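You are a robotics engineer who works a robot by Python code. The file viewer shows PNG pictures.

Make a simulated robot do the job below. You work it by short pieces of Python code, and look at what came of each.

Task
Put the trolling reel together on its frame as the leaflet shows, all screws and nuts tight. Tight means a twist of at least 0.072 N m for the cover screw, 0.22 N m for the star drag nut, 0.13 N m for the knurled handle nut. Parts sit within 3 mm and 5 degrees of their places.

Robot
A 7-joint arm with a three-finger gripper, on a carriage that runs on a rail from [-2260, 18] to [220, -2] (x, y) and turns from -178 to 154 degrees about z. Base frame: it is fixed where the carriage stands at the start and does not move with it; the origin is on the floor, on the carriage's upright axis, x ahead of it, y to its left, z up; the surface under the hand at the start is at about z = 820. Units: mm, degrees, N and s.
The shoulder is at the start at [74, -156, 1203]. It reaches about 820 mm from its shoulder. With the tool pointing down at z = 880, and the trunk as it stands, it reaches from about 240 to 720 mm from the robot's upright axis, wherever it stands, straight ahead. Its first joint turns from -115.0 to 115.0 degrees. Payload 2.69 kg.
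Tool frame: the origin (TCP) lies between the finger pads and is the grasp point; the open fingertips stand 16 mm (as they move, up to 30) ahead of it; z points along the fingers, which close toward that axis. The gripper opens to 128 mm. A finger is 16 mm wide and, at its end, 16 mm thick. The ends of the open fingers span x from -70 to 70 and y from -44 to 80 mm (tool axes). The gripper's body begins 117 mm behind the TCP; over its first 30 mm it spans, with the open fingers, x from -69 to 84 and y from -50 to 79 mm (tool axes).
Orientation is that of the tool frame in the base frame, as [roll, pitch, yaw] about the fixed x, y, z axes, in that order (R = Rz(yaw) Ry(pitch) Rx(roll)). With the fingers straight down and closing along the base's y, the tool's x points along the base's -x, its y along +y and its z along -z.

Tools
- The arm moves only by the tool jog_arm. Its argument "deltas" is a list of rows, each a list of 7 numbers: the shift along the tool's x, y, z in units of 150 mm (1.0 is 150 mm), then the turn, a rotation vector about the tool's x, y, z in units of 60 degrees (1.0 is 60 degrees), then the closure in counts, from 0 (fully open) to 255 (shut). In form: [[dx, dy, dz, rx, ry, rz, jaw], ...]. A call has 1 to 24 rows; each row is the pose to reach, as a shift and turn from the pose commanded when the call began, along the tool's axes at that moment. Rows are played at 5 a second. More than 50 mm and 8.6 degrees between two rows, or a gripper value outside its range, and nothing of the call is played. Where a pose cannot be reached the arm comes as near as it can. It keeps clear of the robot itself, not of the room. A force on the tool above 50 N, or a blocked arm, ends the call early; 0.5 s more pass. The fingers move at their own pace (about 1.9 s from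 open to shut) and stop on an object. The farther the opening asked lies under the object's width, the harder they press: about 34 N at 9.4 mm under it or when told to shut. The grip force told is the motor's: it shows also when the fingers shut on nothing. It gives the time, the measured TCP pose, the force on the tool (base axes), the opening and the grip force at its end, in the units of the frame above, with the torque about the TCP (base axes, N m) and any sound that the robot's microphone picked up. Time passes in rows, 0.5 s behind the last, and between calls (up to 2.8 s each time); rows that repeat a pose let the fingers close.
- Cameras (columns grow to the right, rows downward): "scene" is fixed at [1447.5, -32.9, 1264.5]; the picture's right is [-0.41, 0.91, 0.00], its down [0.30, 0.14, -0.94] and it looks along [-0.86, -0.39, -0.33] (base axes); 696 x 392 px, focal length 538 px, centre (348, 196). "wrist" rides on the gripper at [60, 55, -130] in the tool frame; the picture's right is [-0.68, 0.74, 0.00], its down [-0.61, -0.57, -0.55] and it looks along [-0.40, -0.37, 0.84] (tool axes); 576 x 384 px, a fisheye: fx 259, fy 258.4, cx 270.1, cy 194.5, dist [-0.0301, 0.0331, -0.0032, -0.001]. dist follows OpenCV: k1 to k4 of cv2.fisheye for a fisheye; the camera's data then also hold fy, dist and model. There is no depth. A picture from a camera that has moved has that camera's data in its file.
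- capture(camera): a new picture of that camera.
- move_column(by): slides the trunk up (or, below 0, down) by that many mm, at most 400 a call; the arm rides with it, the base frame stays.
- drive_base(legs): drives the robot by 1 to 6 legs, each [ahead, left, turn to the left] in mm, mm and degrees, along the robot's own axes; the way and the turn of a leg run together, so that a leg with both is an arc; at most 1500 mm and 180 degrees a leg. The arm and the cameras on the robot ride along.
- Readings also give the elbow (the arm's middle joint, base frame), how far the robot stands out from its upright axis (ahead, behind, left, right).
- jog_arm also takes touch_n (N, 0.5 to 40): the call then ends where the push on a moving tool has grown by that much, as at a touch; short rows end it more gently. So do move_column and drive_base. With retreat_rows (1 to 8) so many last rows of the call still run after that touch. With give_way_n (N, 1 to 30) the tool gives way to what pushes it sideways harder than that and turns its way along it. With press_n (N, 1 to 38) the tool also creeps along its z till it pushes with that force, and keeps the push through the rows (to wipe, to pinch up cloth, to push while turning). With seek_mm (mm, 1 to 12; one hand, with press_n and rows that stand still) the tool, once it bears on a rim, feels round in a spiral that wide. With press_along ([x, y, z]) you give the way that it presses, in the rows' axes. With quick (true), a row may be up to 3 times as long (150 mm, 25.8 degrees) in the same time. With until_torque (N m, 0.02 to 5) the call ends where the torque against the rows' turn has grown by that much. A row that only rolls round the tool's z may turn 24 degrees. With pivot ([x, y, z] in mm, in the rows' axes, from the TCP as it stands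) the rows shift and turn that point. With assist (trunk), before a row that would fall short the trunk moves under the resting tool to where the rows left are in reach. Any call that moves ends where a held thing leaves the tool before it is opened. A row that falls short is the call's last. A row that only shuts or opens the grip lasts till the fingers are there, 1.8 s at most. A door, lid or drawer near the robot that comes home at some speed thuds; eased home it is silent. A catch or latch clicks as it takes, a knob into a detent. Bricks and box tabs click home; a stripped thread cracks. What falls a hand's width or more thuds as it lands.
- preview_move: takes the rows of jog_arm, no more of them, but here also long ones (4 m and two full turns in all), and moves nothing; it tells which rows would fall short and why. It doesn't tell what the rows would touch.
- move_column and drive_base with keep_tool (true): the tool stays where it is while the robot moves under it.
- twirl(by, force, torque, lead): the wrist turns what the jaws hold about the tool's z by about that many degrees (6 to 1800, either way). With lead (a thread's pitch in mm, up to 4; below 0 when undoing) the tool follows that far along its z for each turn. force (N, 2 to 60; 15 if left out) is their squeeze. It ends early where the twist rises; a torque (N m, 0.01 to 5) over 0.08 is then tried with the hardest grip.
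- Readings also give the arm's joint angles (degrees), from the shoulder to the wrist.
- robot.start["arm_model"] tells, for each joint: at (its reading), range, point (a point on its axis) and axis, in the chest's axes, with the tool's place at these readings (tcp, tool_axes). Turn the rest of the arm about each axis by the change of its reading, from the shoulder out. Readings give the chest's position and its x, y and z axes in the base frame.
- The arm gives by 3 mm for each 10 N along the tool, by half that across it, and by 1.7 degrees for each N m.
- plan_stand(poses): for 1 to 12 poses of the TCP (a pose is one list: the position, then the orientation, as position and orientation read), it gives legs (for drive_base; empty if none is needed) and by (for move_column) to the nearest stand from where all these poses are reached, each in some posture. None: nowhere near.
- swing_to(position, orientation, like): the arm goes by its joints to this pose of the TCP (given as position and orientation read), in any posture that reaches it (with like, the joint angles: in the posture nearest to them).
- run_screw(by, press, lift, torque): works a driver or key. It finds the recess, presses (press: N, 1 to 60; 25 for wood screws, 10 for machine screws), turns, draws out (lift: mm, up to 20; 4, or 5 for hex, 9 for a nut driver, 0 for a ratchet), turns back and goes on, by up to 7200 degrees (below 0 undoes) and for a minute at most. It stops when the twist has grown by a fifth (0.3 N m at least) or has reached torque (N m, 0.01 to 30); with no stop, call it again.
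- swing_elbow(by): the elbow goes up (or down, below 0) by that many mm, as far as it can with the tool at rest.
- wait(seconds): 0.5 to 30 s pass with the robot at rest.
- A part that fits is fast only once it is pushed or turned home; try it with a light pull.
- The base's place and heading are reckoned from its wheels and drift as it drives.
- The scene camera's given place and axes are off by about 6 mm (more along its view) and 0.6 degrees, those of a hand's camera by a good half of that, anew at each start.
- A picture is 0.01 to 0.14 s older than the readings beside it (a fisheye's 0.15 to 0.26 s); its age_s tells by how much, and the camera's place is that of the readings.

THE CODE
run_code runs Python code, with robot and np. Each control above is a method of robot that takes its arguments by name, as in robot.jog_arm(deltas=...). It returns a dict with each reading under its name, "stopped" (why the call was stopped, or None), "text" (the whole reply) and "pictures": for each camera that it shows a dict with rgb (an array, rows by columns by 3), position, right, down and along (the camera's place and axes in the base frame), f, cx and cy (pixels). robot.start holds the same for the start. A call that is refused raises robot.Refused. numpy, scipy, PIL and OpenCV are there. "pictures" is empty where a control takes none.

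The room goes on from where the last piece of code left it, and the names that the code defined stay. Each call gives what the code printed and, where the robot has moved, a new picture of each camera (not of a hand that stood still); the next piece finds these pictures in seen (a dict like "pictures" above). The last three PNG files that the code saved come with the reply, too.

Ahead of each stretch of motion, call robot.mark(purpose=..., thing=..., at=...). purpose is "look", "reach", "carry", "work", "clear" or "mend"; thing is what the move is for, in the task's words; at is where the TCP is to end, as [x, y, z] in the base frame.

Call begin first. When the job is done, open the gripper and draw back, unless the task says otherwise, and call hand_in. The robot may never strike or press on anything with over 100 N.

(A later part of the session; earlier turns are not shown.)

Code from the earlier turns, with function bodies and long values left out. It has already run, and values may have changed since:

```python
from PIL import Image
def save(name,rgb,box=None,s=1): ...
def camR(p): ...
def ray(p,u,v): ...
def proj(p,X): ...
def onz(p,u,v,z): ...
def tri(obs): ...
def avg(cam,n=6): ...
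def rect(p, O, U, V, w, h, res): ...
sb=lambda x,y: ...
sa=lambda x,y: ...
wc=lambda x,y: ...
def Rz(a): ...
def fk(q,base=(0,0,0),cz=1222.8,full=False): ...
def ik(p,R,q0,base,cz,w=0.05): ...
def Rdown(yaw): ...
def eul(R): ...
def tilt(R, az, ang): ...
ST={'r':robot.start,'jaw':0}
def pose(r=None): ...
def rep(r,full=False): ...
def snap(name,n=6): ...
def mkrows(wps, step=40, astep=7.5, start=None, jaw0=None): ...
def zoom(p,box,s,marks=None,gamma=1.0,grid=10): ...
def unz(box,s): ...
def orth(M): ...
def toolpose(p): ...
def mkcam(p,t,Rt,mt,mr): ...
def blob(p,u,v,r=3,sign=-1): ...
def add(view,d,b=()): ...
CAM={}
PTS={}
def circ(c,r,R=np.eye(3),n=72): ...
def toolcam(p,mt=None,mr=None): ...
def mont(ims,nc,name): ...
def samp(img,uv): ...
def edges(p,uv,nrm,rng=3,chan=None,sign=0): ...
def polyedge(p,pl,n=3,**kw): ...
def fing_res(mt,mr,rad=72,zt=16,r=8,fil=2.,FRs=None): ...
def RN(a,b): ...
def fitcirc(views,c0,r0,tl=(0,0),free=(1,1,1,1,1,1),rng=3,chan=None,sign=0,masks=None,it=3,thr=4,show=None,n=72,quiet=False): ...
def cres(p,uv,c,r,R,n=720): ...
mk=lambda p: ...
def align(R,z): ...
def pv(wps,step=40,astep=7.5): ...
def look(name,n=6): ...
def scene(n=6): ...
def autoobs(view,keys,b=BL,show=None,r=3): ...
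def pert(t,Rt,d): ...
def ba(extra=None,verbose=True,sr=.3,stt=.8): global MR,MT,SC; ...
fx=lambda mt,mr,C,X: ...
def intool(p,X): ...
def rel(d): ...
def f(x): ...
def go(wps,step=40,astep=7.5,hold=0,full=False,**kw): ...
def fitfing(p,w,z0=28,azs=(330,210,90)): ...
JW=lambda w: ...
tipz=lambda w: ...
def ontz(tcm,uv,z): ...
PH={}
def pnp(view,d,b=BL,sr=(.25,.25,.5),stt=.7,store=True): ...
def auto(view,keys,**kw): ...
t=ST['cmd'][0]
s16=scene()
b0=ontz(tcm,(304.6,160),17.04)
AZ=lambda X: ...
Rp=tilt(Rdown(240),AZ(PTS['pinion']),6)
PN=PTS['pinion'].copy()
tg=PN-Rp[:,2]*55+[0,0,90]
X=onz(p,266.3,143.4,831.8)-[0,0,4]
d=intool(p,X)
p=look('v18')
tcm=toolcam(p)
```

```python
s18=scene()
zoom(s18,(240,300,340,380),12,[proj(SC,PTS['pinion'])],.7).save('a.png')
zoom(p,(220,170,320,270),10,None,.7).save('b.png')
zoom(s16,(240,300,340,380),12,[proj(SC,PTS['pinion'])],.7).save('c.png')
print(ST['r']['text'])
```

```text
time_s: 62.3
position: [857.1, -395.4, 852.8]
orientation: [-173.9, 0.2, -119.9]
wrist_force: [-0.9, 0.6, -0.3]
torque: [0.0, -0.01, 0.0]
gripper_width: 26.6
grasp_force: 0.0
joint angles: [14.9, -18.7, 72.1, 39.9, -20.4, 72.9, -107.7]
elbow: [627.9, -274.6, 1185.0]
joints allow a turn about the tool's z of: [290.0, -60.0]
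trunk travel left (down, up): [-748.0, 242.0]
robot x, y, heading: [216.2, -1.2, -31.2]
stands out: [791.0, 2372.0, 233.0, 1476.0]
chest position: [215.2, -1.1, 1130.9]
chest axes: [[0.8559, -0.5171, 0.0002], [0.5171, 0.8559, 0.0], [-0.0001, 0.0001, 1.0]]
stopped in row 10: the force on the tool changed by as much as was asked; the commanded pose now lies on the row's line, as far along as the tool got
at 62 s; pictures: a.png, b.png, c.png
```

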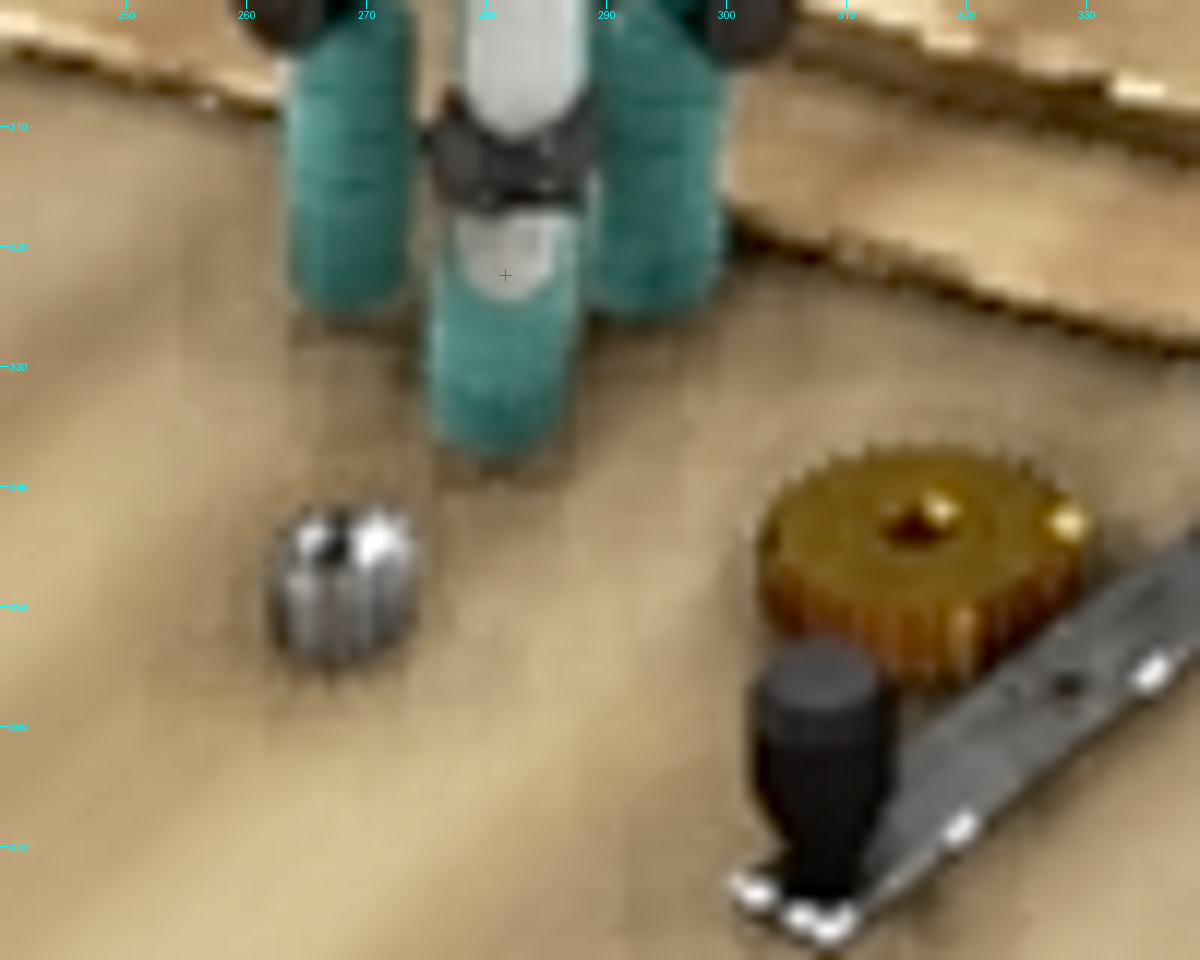

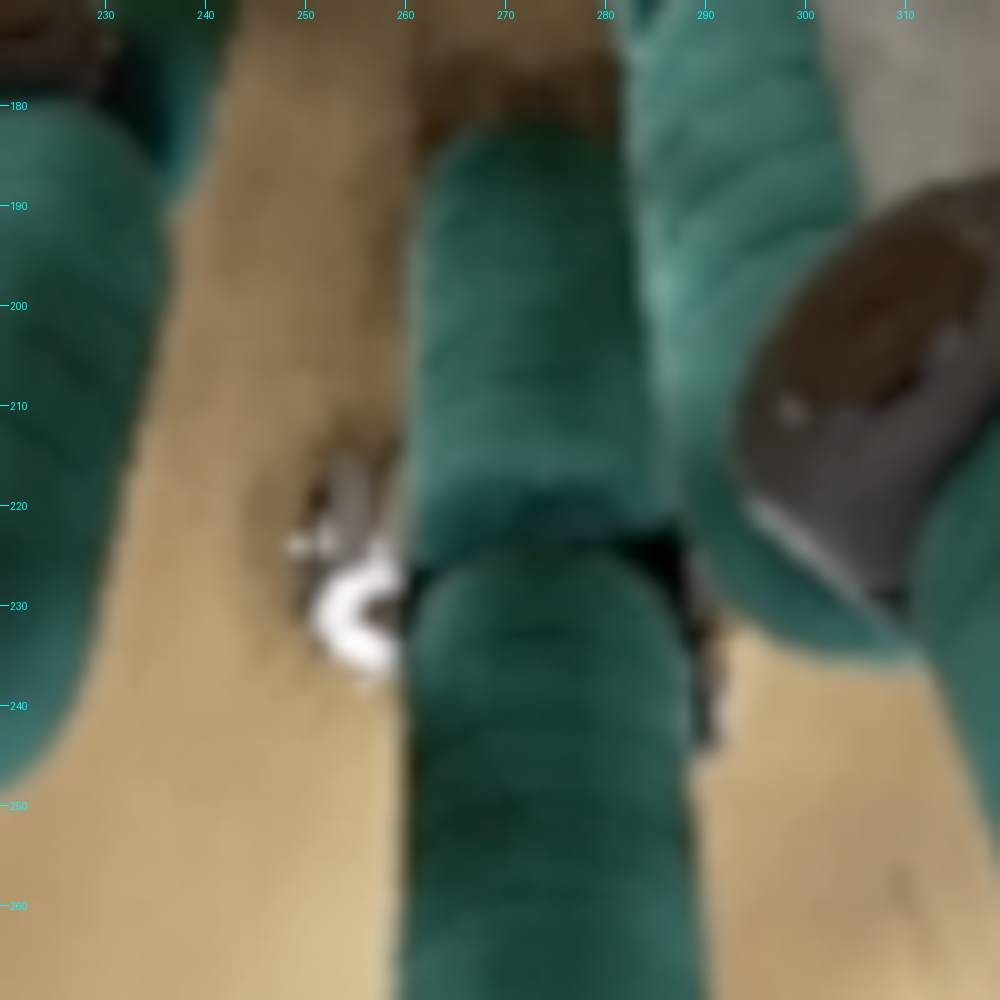

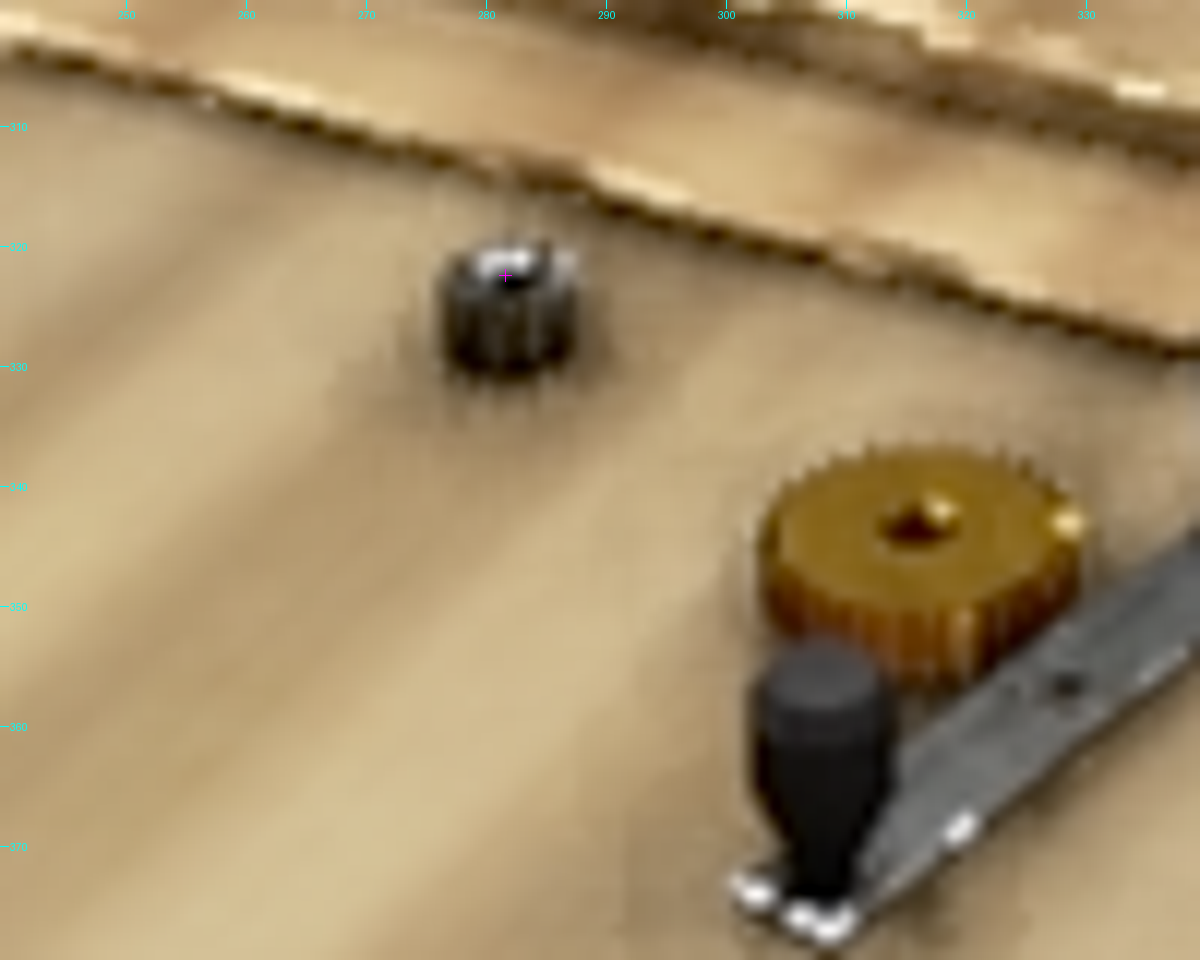

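```python
X,e=tri([(p,257.5,230.5),(SC,267.3,345.2)]);print(X,e,onz(SC,267.3,345.2,831.8),np.hypot(X[0]-216,X[1]+1.2))
X=onz(SC,267.3,345.2,831.8);az=AZ(X);print(az)
# one finger on the far side, two near
Yn=az+90+120+0;print(Yn)
for t in(12,13,14,15):
    Rp=tilt(Rdown(Yn),az,t);print(t);pv([(X-Rp[:,2]*60,Rp,JW(44)),(X-Rp[:,2]*22,Rp,None)])
```

```text
[ 915.94 -386.54  832.09] [array([ 0.8, -0.2]), array([-0.5, -0.1])] [ 915.53 -386.05  831.8 ] 798.9999301996462
-28.817616174358616
181.18238382564138
12
every row is in reach
13
every row is in reach
14
every row is in reach
15
every row is in reach
at 62 s; pictures: scene, wrist
```

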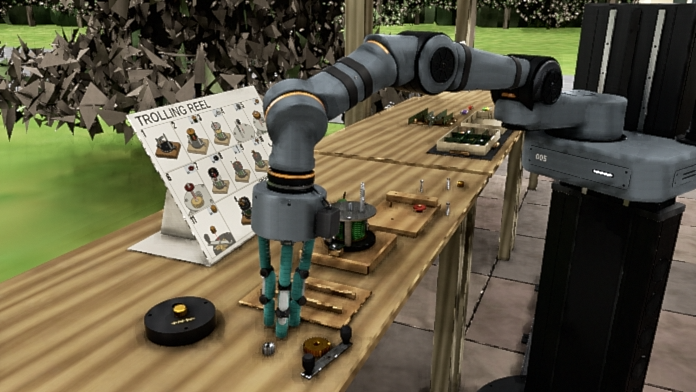

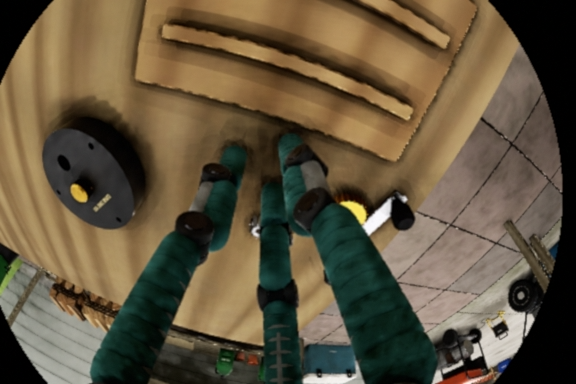

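```python
PN=np.array([915.7,-386.2,831.8]);Rp=tilt(Rdown(181),az,13)
robot.mark(purpose='mend',thing='pinion',at=[911,-384,853])
p0,R0=ST['cmd']
go([(p0+[2,0,25],None,JW(42),13),(PN-[0,0,4]-Rp[:,2]*56+[-2.5,0,-1],Rp,None)],astep=6,hold=1)
p=look('v19');tcm=toolcam(p);s19=scene()
zoom(p,(220,100,320,200),10,[proj(tcm,[0,0,z]) for z in(30,52)]+[proj(p,PN)],.7).save('a.png')
zoom(s19,(240,300,340,380),12,[proj(SC,PN)],.7).save('b.png')
autoobs('v19',['gear','knob','lBL'],show='c.png')
```

```text
pos [901.0, -382.4, 881.7] ori [-173.5, 11.2, -178.1] F [0.0, 0.0, 0.1] T [-0.01, -0.01, -0.03] w 42.5 g 0.0 q [11.3, -17.8, 68.6, 42.1, -19.0, 66.1, -43.5] cz 1131.0 | stopped: None
   > joints allow a turn about the tool's z of: [220.0, -130.0]
   err [-1.2 -2.3  0.3] [0.05 0.06 0.26]
at 66 s; pictures: scene, wrist, a.png, b.png, c.png
```

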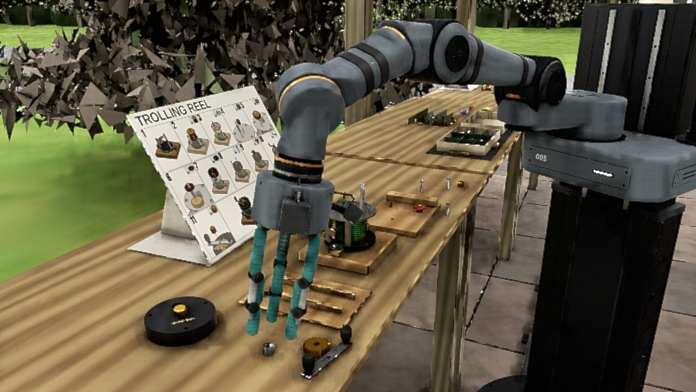

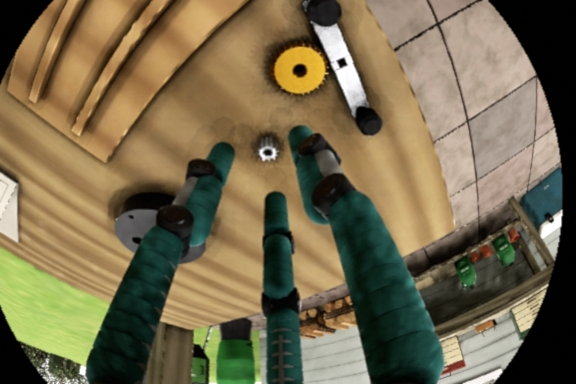

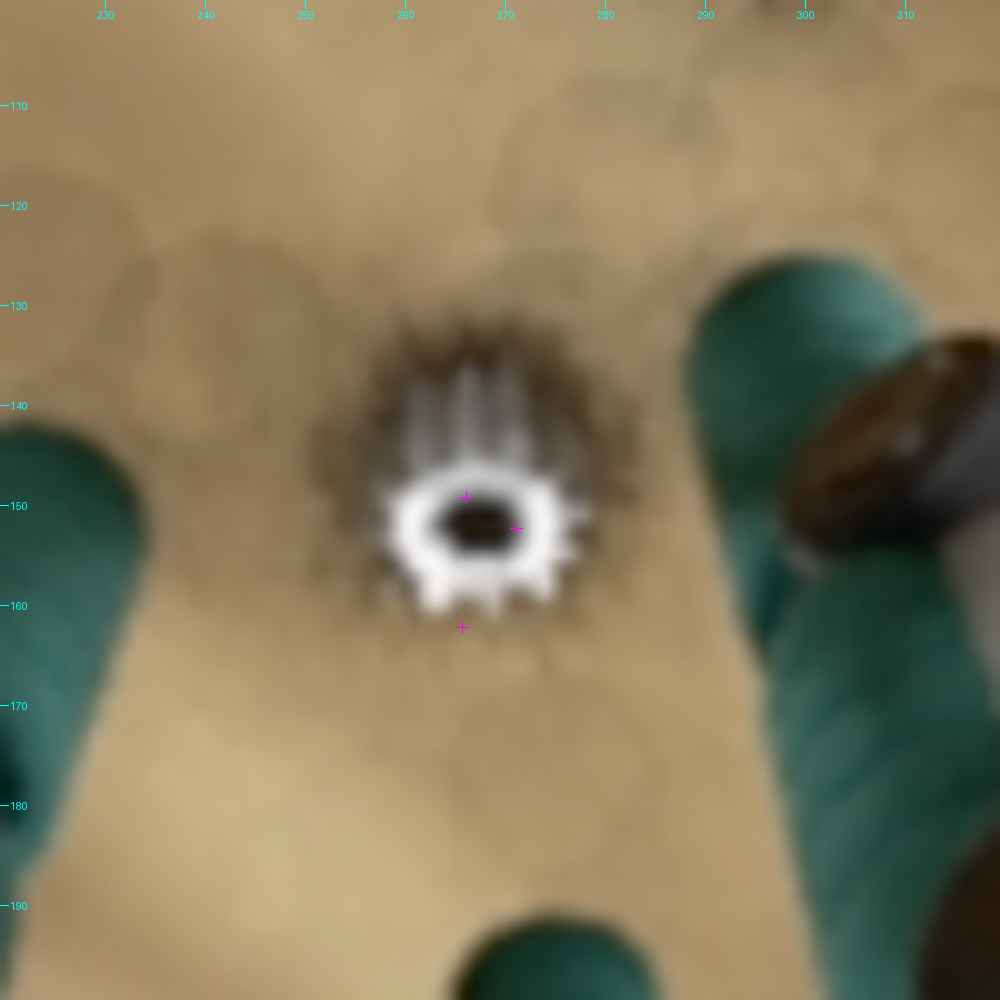

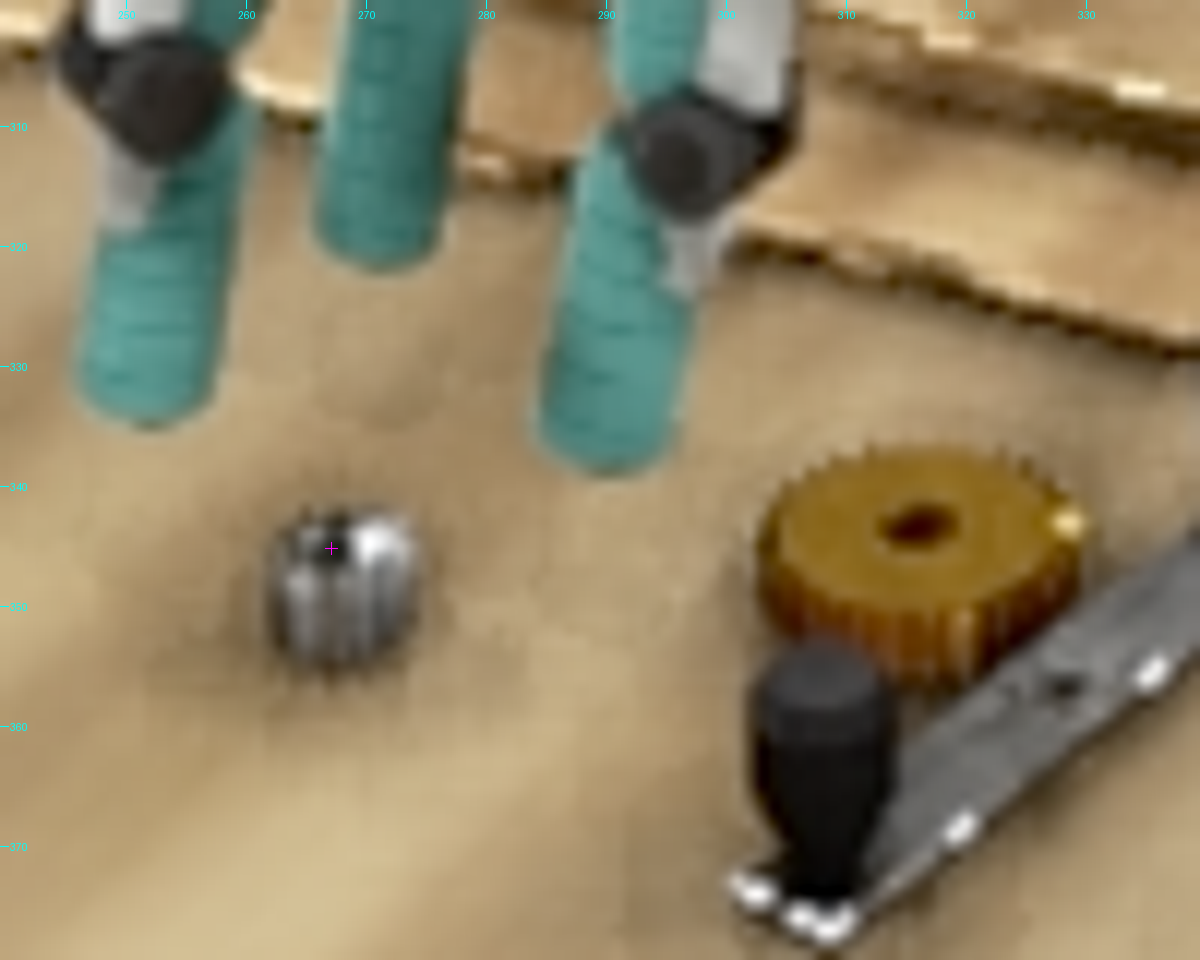

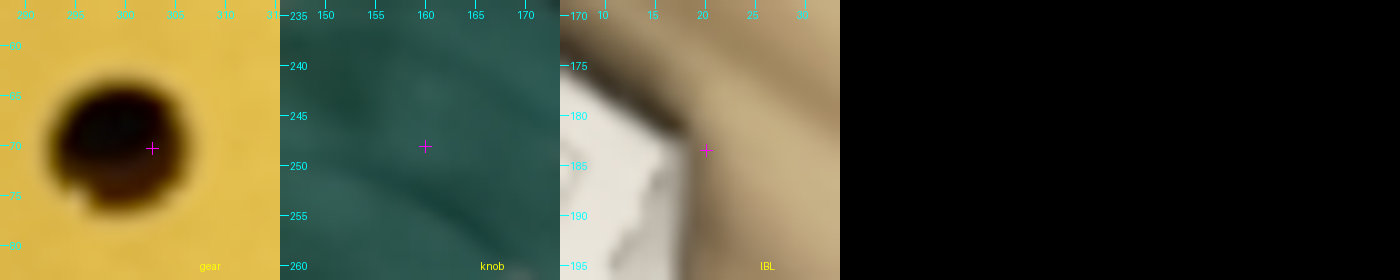

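```python
p=pnp('v19',dict(gear=(299.3,70.3),lBL=(18.3,182.8)),b=())
X,e=tri([(p,267.3,151.7),(SC,268,345.0),(CAM['v18'],257.5,230.5)]);print(X,e)
ims=[]
for v,c in(('v10',PTS['pinion']),('v17',PTS['pinion']),('v19',onz(p,267.3,151.7,831.8))):
    ims.append(Image.fromarray(rect(CAM[v],c+[15,-15,0],[-1,0,0],[0,1,0],30,30,0.06)))
mont(ims,3,'a.png')
Image.fromarray(rect(p,[980,-370,823],[-1,0,0],[0,1,0],150,110,0.12)).save('b.png')
zoom(p,(250,0,400,150),8,None,.7).save('c.png')
```

```text
pnp v19 true [ 902.94 -380.74  881.38] [-173.67   11.39 -177.83] bias [1.2  1.4  0.42] [ 0.15 -0.18  0.32] {'gear': [0.5, -0.1], 'lBL': [-0.2, 0.3]}
[ 915.14 -386.33  832.19] [array([0.3, 0.3]), array([-0.7, -0.3]), array([ 1.4, -0.7])]
at 66 s; pictures: a.png, b.png, c.png
```

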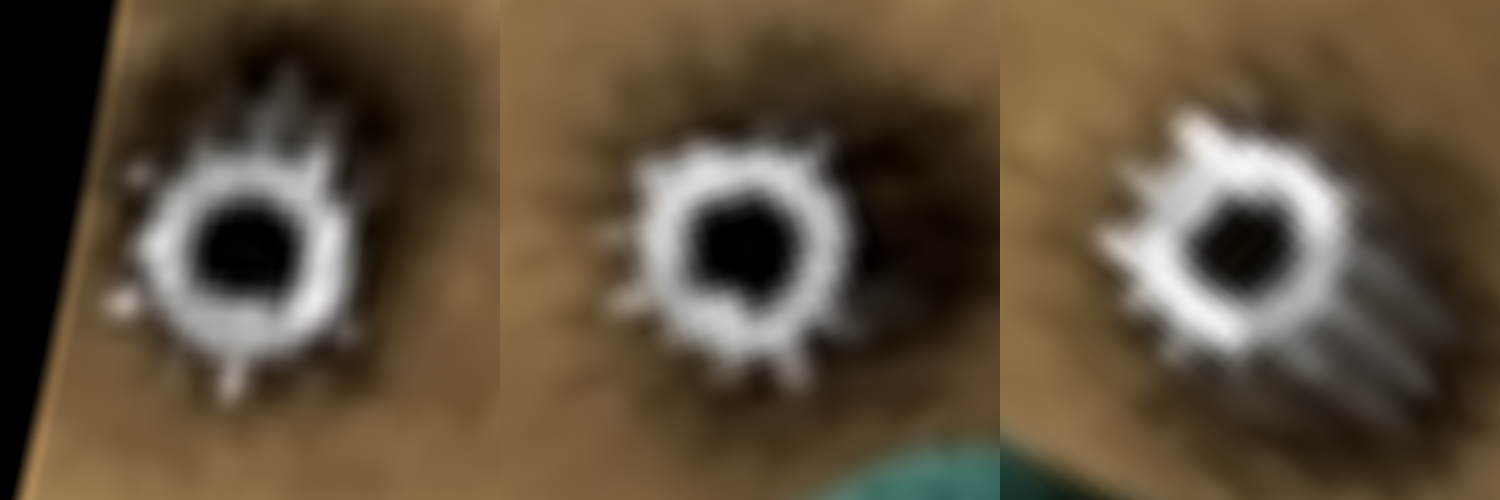

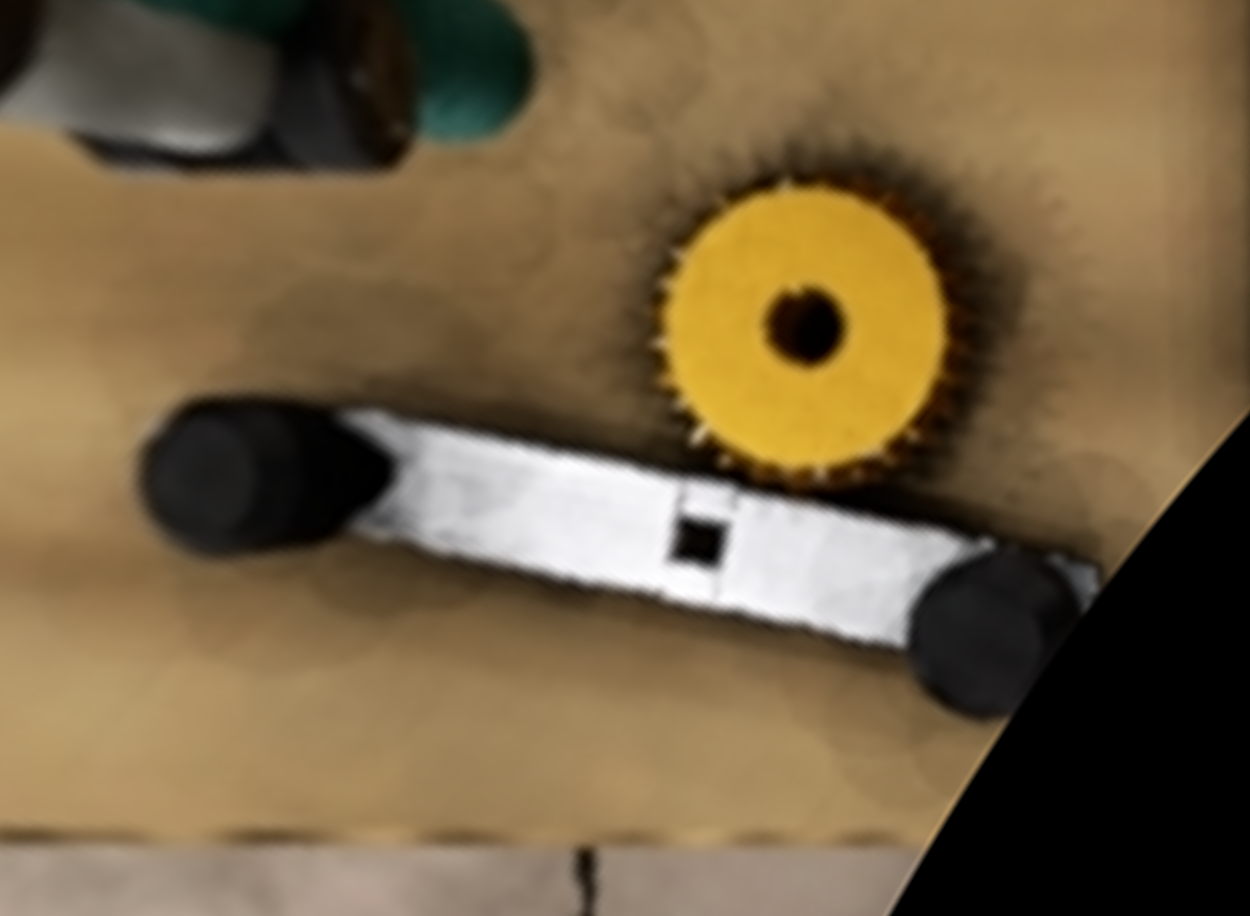

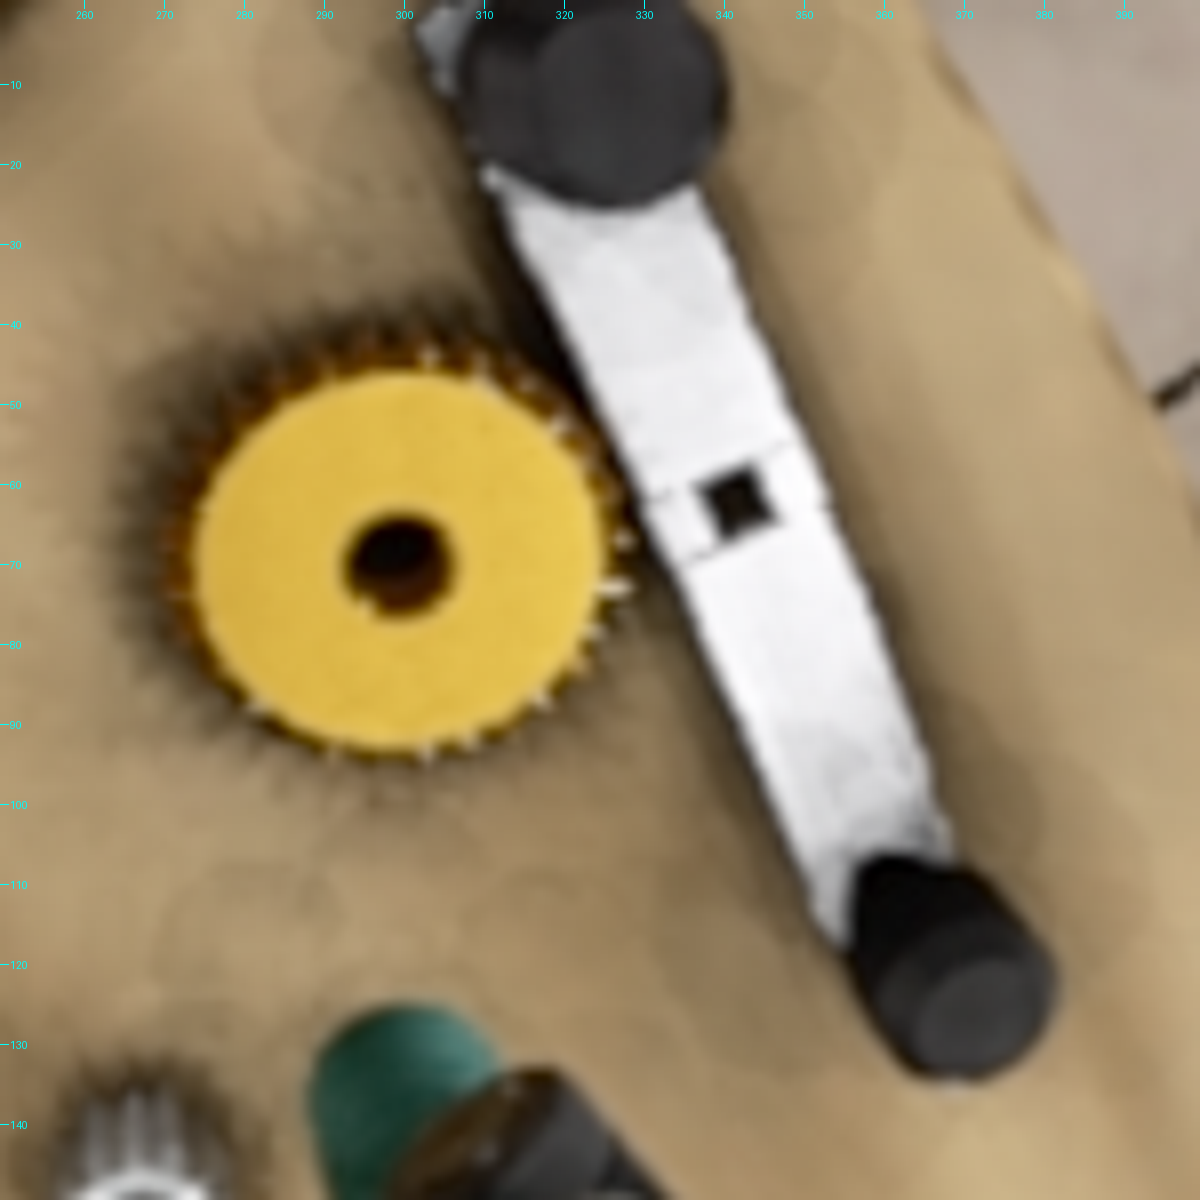

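```python
def crop(p,X,h=14,s=14,g=.7,nn=False,mk=None):
    uv=proj(p,X);x0,y0=int(round(uv[0])),int(round(uv[1]));rgb=255*(np.clip(p['rgb'],0,255)/255.)**g
    if not nn: return zoom(p,(x0-h,y0-h,x0+h,y0+h),s,mk,g,grid=5)
    return Image.fromarray(rgb.astype('uint8')).crop((x0-h,y0-h,x0+h,y0+h)).resize((2*h*s,2*h*s),Image.NEAREST)
P0=PTS['pinion']-[0,0,6];P1=np.array([915.3,-386.3,826])
def cyl(p,c,r,h): return [proj(p,circ(c+[0,0,h/2],r,n=24)),proj(p,circ(c-[0,0,h/2],r,n=24))]
mont([crop(s16,P0,10,20,nn=True),crop(s19,P1,10,20,nn=True),crop(s16,P0,10,20,mk=cyl(s16,P0,8.3,11.6)),crop(s19,P1,10,20,mk=cyl(s19,P1,8.3,11.6))],2,'a.png')
mont([crop(CAM[v],P0,16,10) for v in('v3','v6','v7','v8','v10','v11','v12','v14','v15','v16','v17')]+[crop(CAM[v],P1,16,10) for v in('v18','v19')],4,'b.png')
```

```text
at 66 s; pictures: a.png, b.png
```

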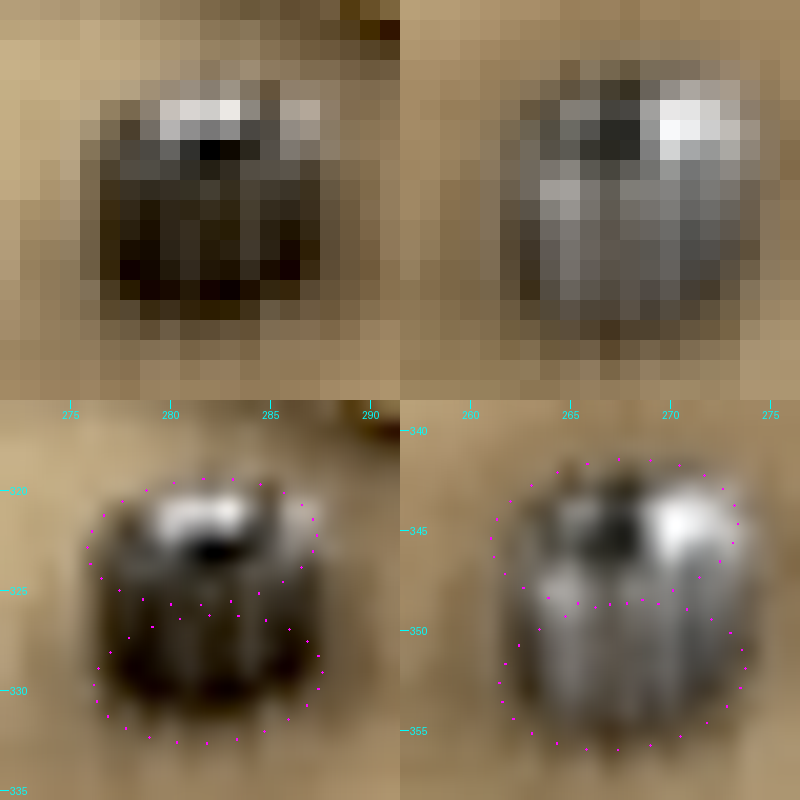

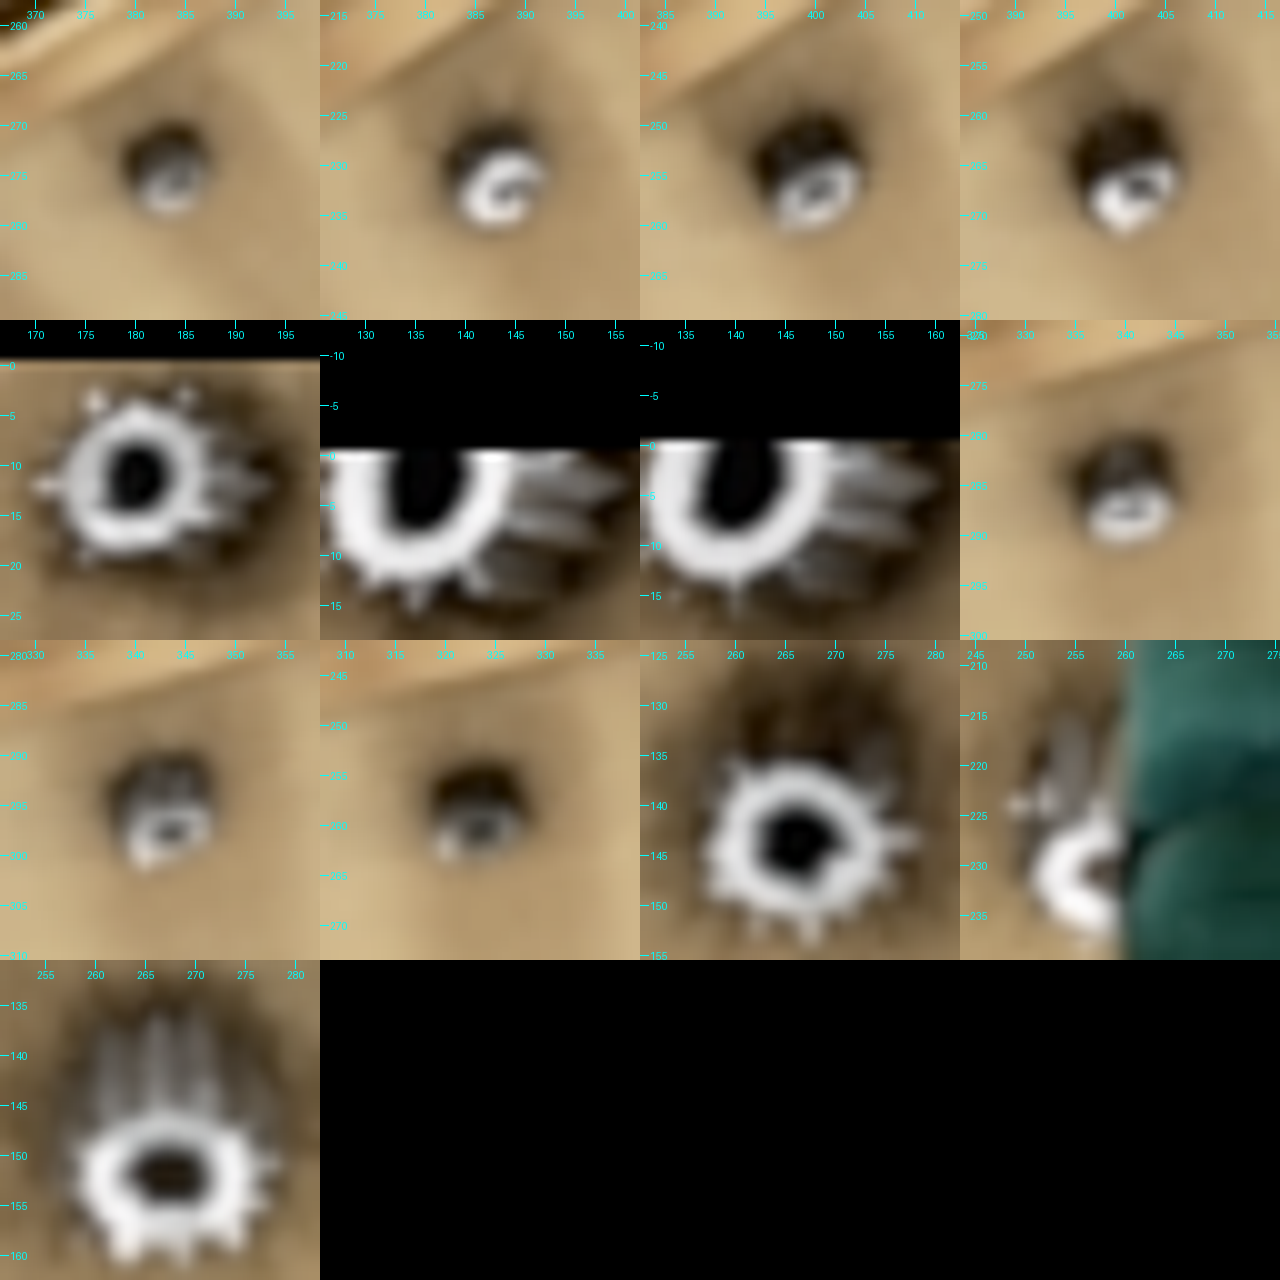

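```python
ra=(s19['rgb'].mean(2)+5)/(s16['rgb'].mean(2)+5)
im=np.clip(128+np.log(ra)*200,0,255)
q={'rgb':np.dstack([im]*3)}
zoom(q,(235,300,345,385),10).save('a.png')
print(s16['rgb'][322:334,274:290].mean(2).round(0).astype(int))
print(s19['rgb'][345:359,260:276].mean(2).round(0).astype(int))
print(s18['rgb'][345:359,260:276].mean(2).round(0).astype(int))
```

```text
[[132 133 113  69  34  76 155 111  87 108  41  44 107 114  88  80]
 [132 133  81  53  40  43  66  23   0   2  16  48  86  75  91  83]
 [119 130  69  36  45  45  37  21  12  20  45  48  52  35  62  70]
 [113 118  70  24  24  19  22  23  33  21  36  30  26  23  53  62]
 [106 110  66  19  18   8  16  15  21  15  32  20  17  22  48  56]
 [102 102  61  15  12   5  16  22  12  10  30  13   7  17  45  54]
 [ 91  92  60  16   4   3  15  21   9  13  30  14   3  12  44  54]
 [ 86  84  58  15   2   2   8  19   8   6  19   4   2  18  45  53]
 [ 87  83  78  29   9   3   4   9   2   1   5  16  16  41  50  57]
 [ 89  83  72  40  40  18  22  14  11  12  23  55  46  57  55  65]
 [ 90  88  82  63  58  45  59  42  44  50  49  73  73  75  68  77]
 [ 89  88  88  76  72  76  78  64  69  73  66  86  86  88  87  92]]
[[ 93  85  70  64  46  72  50  18  18 118 247 230 187 164 113  84]
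 [ 93  88  64  71  49  57  27  17  20  94 195 140 122 140 100  84]
 [ 81  85  69  71  83  99  55  39  59  80 119  84  94 103  84  82]
 [ 76  78  61  70 127 131  85  60  91  92  98  75  88  82  64  74]
 [ 76  79  50  51  94 116  81  57  75  81  90  67  74  66  61  81]
 [ 74  79  42  34  69  86  65  52  63  66  74  50  59  54  58  81]
 [ 72  74  40  28  57  80  66  55  53  55  65  44  48  44  48  84]
 [ 69  73  42  24  54  78  60  50  53  56  64  40  39  48  61  86]
 [ 65  67  46  21  45  66  53  43  51  44  54  34  31  51  80  94]
 [ 68  69  56  39  42  50  39  38  49  35  45  38  48  62  80  98]
 [ 78  74  59  57  46  46  37  26  35  36  43  51  55  65  99 109]
 [ 85  79  69  73  56  56  60  40  54  65  57  73  80  84 112 112]
 [ 87  85  85  87  73  81  87  67  79  91  85  90  95  96 115 114]
 [ 93  92  88  82  82  89  92  87  90  98 103 101  98 103 115 115]]
[[ 93  89  80  74  82 167 109  33  14 120 255 254 205 166 110  84]
 [ 91  86  67  73  62 104  45  14  23 113 231 166 127 139  99  86]
 [ 82  84  70  72  83 101  56  42  61  86 133  90  93 103  85  86]
 [ 79  80  62  71 127 132  87  62  91  92  97  75  88  83  68  77]
 [ 83  85  52  52  95 118  82  58  76  81  90  67  76  67  64  82]
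 [ 83  87  44  34  70  88  67  54  65  67  74  50  59  56  61  88]
 [ 84  86  43  28  59  81  66  56  55  56  65  45  48  46  51  90]
 [ 80  84  47  25  55  78  60  52  54  57  65  41  39  51  65  92]
 [ 77  78  51  24  45  66  54  45  52  45  54  35  34  55  88 103]
 [ 81  81  67  46  46  50  40  39  49  36  45  47  61  71  91 111]
 [ 90  87  69  66  52  50  43  32  43  47  52  64  69  77 111 121]
 [ 99  92  81  83  64  65  70  51  68  79  71  87  95  98 123 124]
 [101  98  96  96  81  90  98  78  93 106  99 104 110 110 128 126]
 [108 106 100  93  94 101 103 100 103 112 118 114 112 118 128 128]]
at 66 s; pictures: a.png
```

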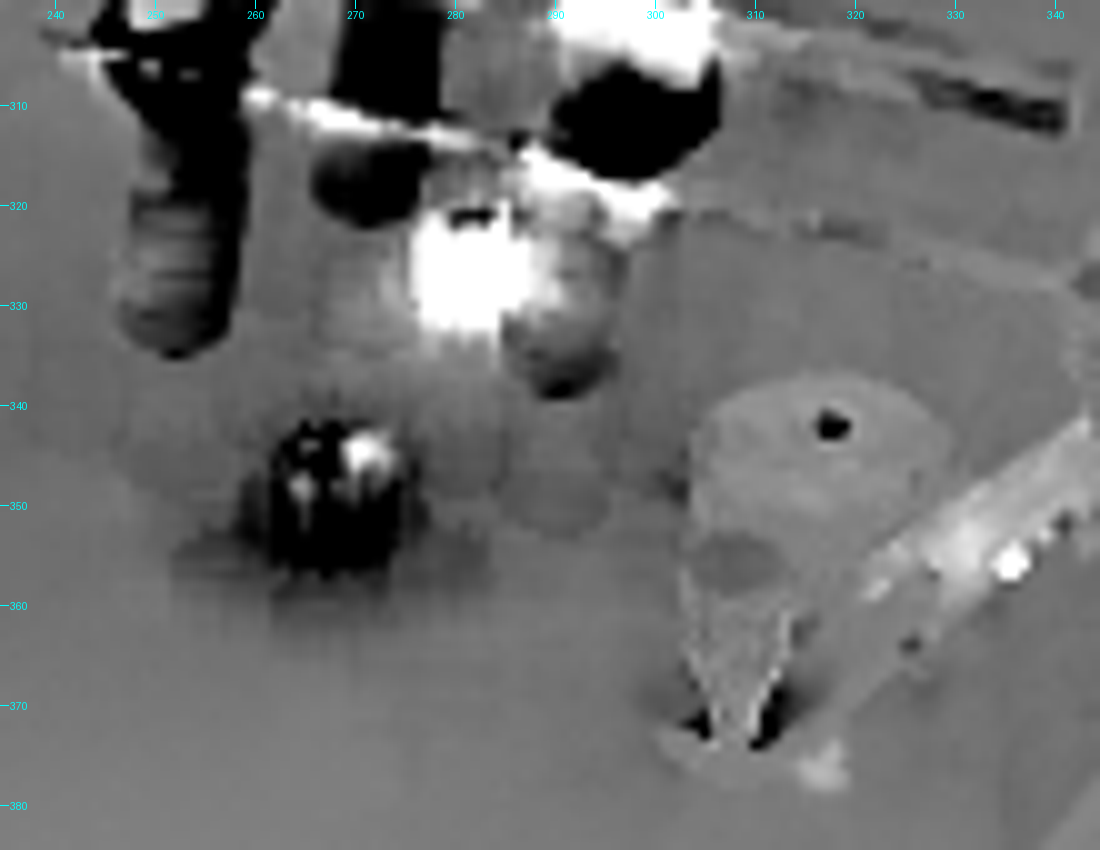

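```python
BASE=(216,-1.2,-31.11)
def curq(): return np.array(ST['r']['joint angles'],float)
def chain(poses,q=None,cz=None,w=0.3):
    q=curq() if q is None else q;cz=cz or ST['r']['chest position'][2];out=[]
    for p_,R_ in poses:
        for k in range(3): q,e=ik(np.array(p_,float),R_,q,BASE,cz,w)
        _,_,pts=fk(q,BASE,cz,True);out.append((q.copy(),e,pts))
    return out
def f3(a): return np.array([np.cos(np.radians(a)),np.sin(np.radians(a)),0])
def twopose(X,phi,th,depth=27.5):
    R=tilt(Rdown(phi+150),phi+180,th)
    return np.array(X,float)-R@(-9.5*f3(330)+[0,0,depth]),R
for phi in (30,45,60,75):
    X=np.array([425,-360,841.])
    ps=[twopose(PN,151,13),twopose([800,-380,1000],130,10),twopose([650,-330,1000],100,5),twopose([500,-330,950],phi+10,0)]+[twopose(X,phi,t) for t in range(0,90,10)]
    o=chain(ps);print(phi)
    for i in (0,4,8,12): print('  ',o[i][0].round(0),round(o[i][1],2),'elbow',o[i][2][3].round(0),'wrist',o[i][2][5].round(0))
```

```text
30
   [   5.  -10.   77.   27.  -21.   73. -167.] 1.08 elbow [ 652. -253. 1159.] wrist [ 862. -356. 1133.]
   [ 17.  30.  26. 147.  -2.   9. -80.] 0.38 elbow [ 404. -301. 1375.] wrist [ 417. -365. 1149.]
   [-45.  72.  47. 120. -86.  49.  -3.] 0.0 elbow [ 544. -191. 1302.] wrist [ 590. -265. 1083.]
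   [-43.  50.  82.  95. -97.  97.  -3.] 0.0 elbow [ 648. -180. 1135.] wrist [ 686. -209.  904.]
45
   [   5.  -10.   77.   27.  -21.   73. -167.] 1.08 elbow [ 652. -253. 1159.] wrist [ 862. -356. 1133.]
   [ 19.  27.  26. 147.  -3.   9. -93.] 0.59 elbow [ 404. -304. 1375.] wrist [ 419. -367. 1149.]
   [-71. 100.  49. 114. -95.  45.  -9.] 0.0 elbow [ 508. -137. 1295.] wrist [ 560. -225. 1083.]
   [ -74.   84.   82.   94. -114.   96.   -3.] 0.0 elbow [ 601. -115. 1134.] wrist [ 638. -147.  904.]
60
   [   5.  -10.   77.   27.  -21.   73. -167.] 1.08 elbow [ 652. -253. 1159.] wrist [ 862. -356. 1133.]
   [  21.   22.   26.  147.   -3.    9. -106.] 1.11 elbow [ 404. -307. 1375.] wrist [ 421. -370. 1149.]
   [ -99.  125.   51.  108. -100.   40.  -16.] 0.01 elbow [ 457.  -94. 1286.] wrist [ 520. -195. 1083.]
   [-109.  117.   83.   90. -126.   95.   -6.] 0.0 elbow [ 526.  -59. 1131.] wrist [576. -99. 904.]
75
   [   5.  -10.   77.   27.  -21.   73. -167.] 1.08 elbow [ 652. -253. 1159.] wrist [ 862. -356. 1133.]
   [  39.   -8.   25.  147.   -2.    9. -110.] 4.18 elbow [ 394. -317. 1375.] wrist [ 425. -374. 1149.]
   [  88. -118.   44.  130.  -83.   48.    9.] 0.0 elbow [ 417. -175. 1311.] wrist [ 474. -176. 1083.]
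   [  64. -121.   81.  110.  -77.   86.   14.] 0.0 elbow [ 513.  -64. 1139.] wrist [503. -69. 904.]
at 66 s; pictures: none, as the robot has not moved
```

```python
PN=np.array([915.2,-386.3,832.2])
t,R=twopose(PN-[0,0,5],151,13,depth=50)
pv([(t,R,JW(42)),twopose(PN-[0,0,5],151,13,depth=26)+(None,)])
go([(t,R,JW(42))],astep=8.4,hold=1)
p=look('v20');tcm=toolcam(p)
zoom(p,(200,100,320,220),8,[proj(tcm,-9.5*f3(330)+[0,0,z]) for z in(30,45)]+[proj(p,PN)],.7).save('a.png')
autoobs('v20',['gear','knob','lBL'],show='c.png')
```

```text
every row is in reach
pos [914.3, -386.0, 877.9] ori [-173.1, -11.2, -59.5] F [0.6, 0.9, 0.1] T [-0.01, 0.03, 0.01] w 42.5 g 0.1 q [7.5, -12.8, 74.0, 30.8, -20.8, 72.9, -167.0] cz 1131.0 | stopped: None
   > joints allow a turn about the tool's z of: [350.0, 0.0]
   err [ 0.8 -0.7 -0.2] [ 0.19 -0.25  0.21]
at 70 s; pictures: scene, wrist, a.png, c.png
```

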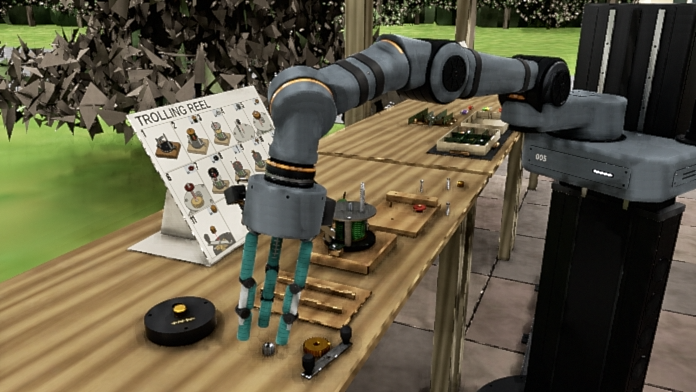

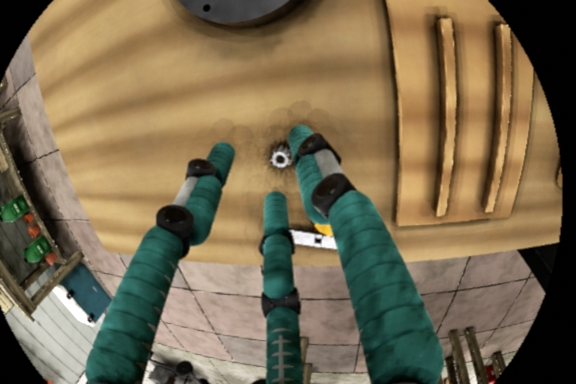

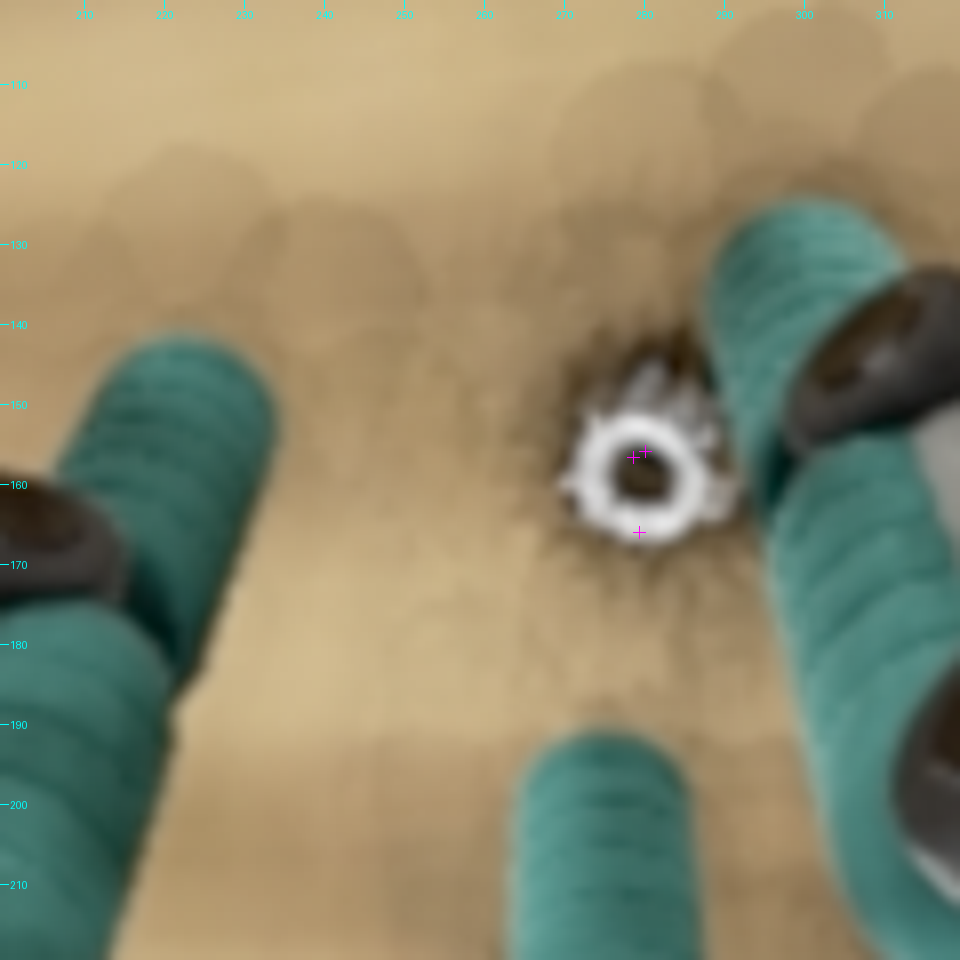

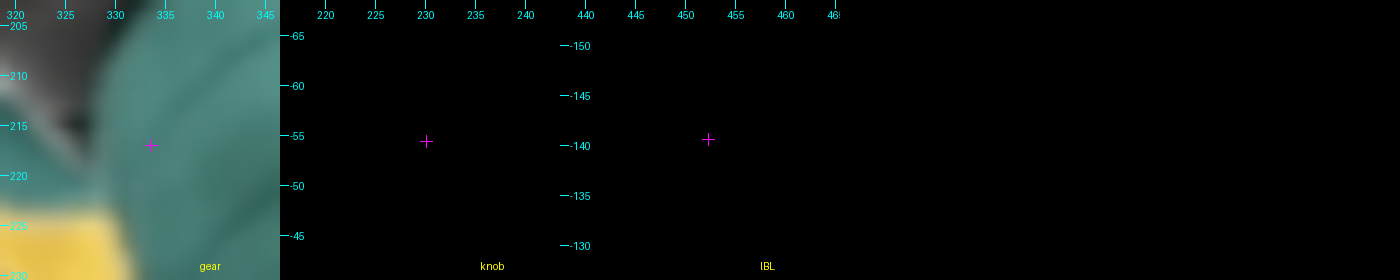

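```python
X=onz(p,279.6,158.7,832.2)-[0,0,4];d=intool(p,X);print(X,d);e=d-(-9.5*f3(330));print(e)
go([(rel([e[0],e[1],e[2]-33]),None,None,6),(rel([e[0],e[1],e[2]-22]),None,None,2)],touch_n=2)
p=look('v21');tcm=toolcam(p);s21=scene()
zoom(p,(200,100,320,220),8,[proj(tcm,-9.5*f3(330)+[0,0,z]) for z in(20,25,30)]+[proj(p,PN)],.7).save('a.png')
zoom(s21,(230,300,330,380),12,[proj(SC,PN)],.7).save('b.png')
print(p['t'],intool(p,PN))
```

```text
[ 916.   -384.27  828.2 ] [-10.72   4.58  49.03]
[-2.5  -0.17 49.03]
pos [917.1, -384.7, 854.8] ori [-173.1, -11.2, -59.5] F [1.8, -0.3, 1.2] T [-0.02, 0.01, 0.01] w 42.5 g 0.0 q [6.3, -11.6, 77.5, 28.9, -20.2, 71.1, -166.4] cz 1131.0 | stopped: stopped in row 9: the force on the tool changed by as much as was asked; the commanded pose now lies on the row's line, as far along as the tool got
   > joints allow a turn about the tool's z of: [350.0, 0.0]
   > stopped in row 9: the force on the tool changed by as much as was asked; the commanded pose now lies on the row's line, as far along as the tool got
   err [ 0.1  1.  -0.1] [ 0.19 -0.25  0.21]
[ 917.35 -384.53  854.95] [-4.02  5.41 21.9 ]
at 72 s; pictures: scene, wrist, a.png, b.png
```

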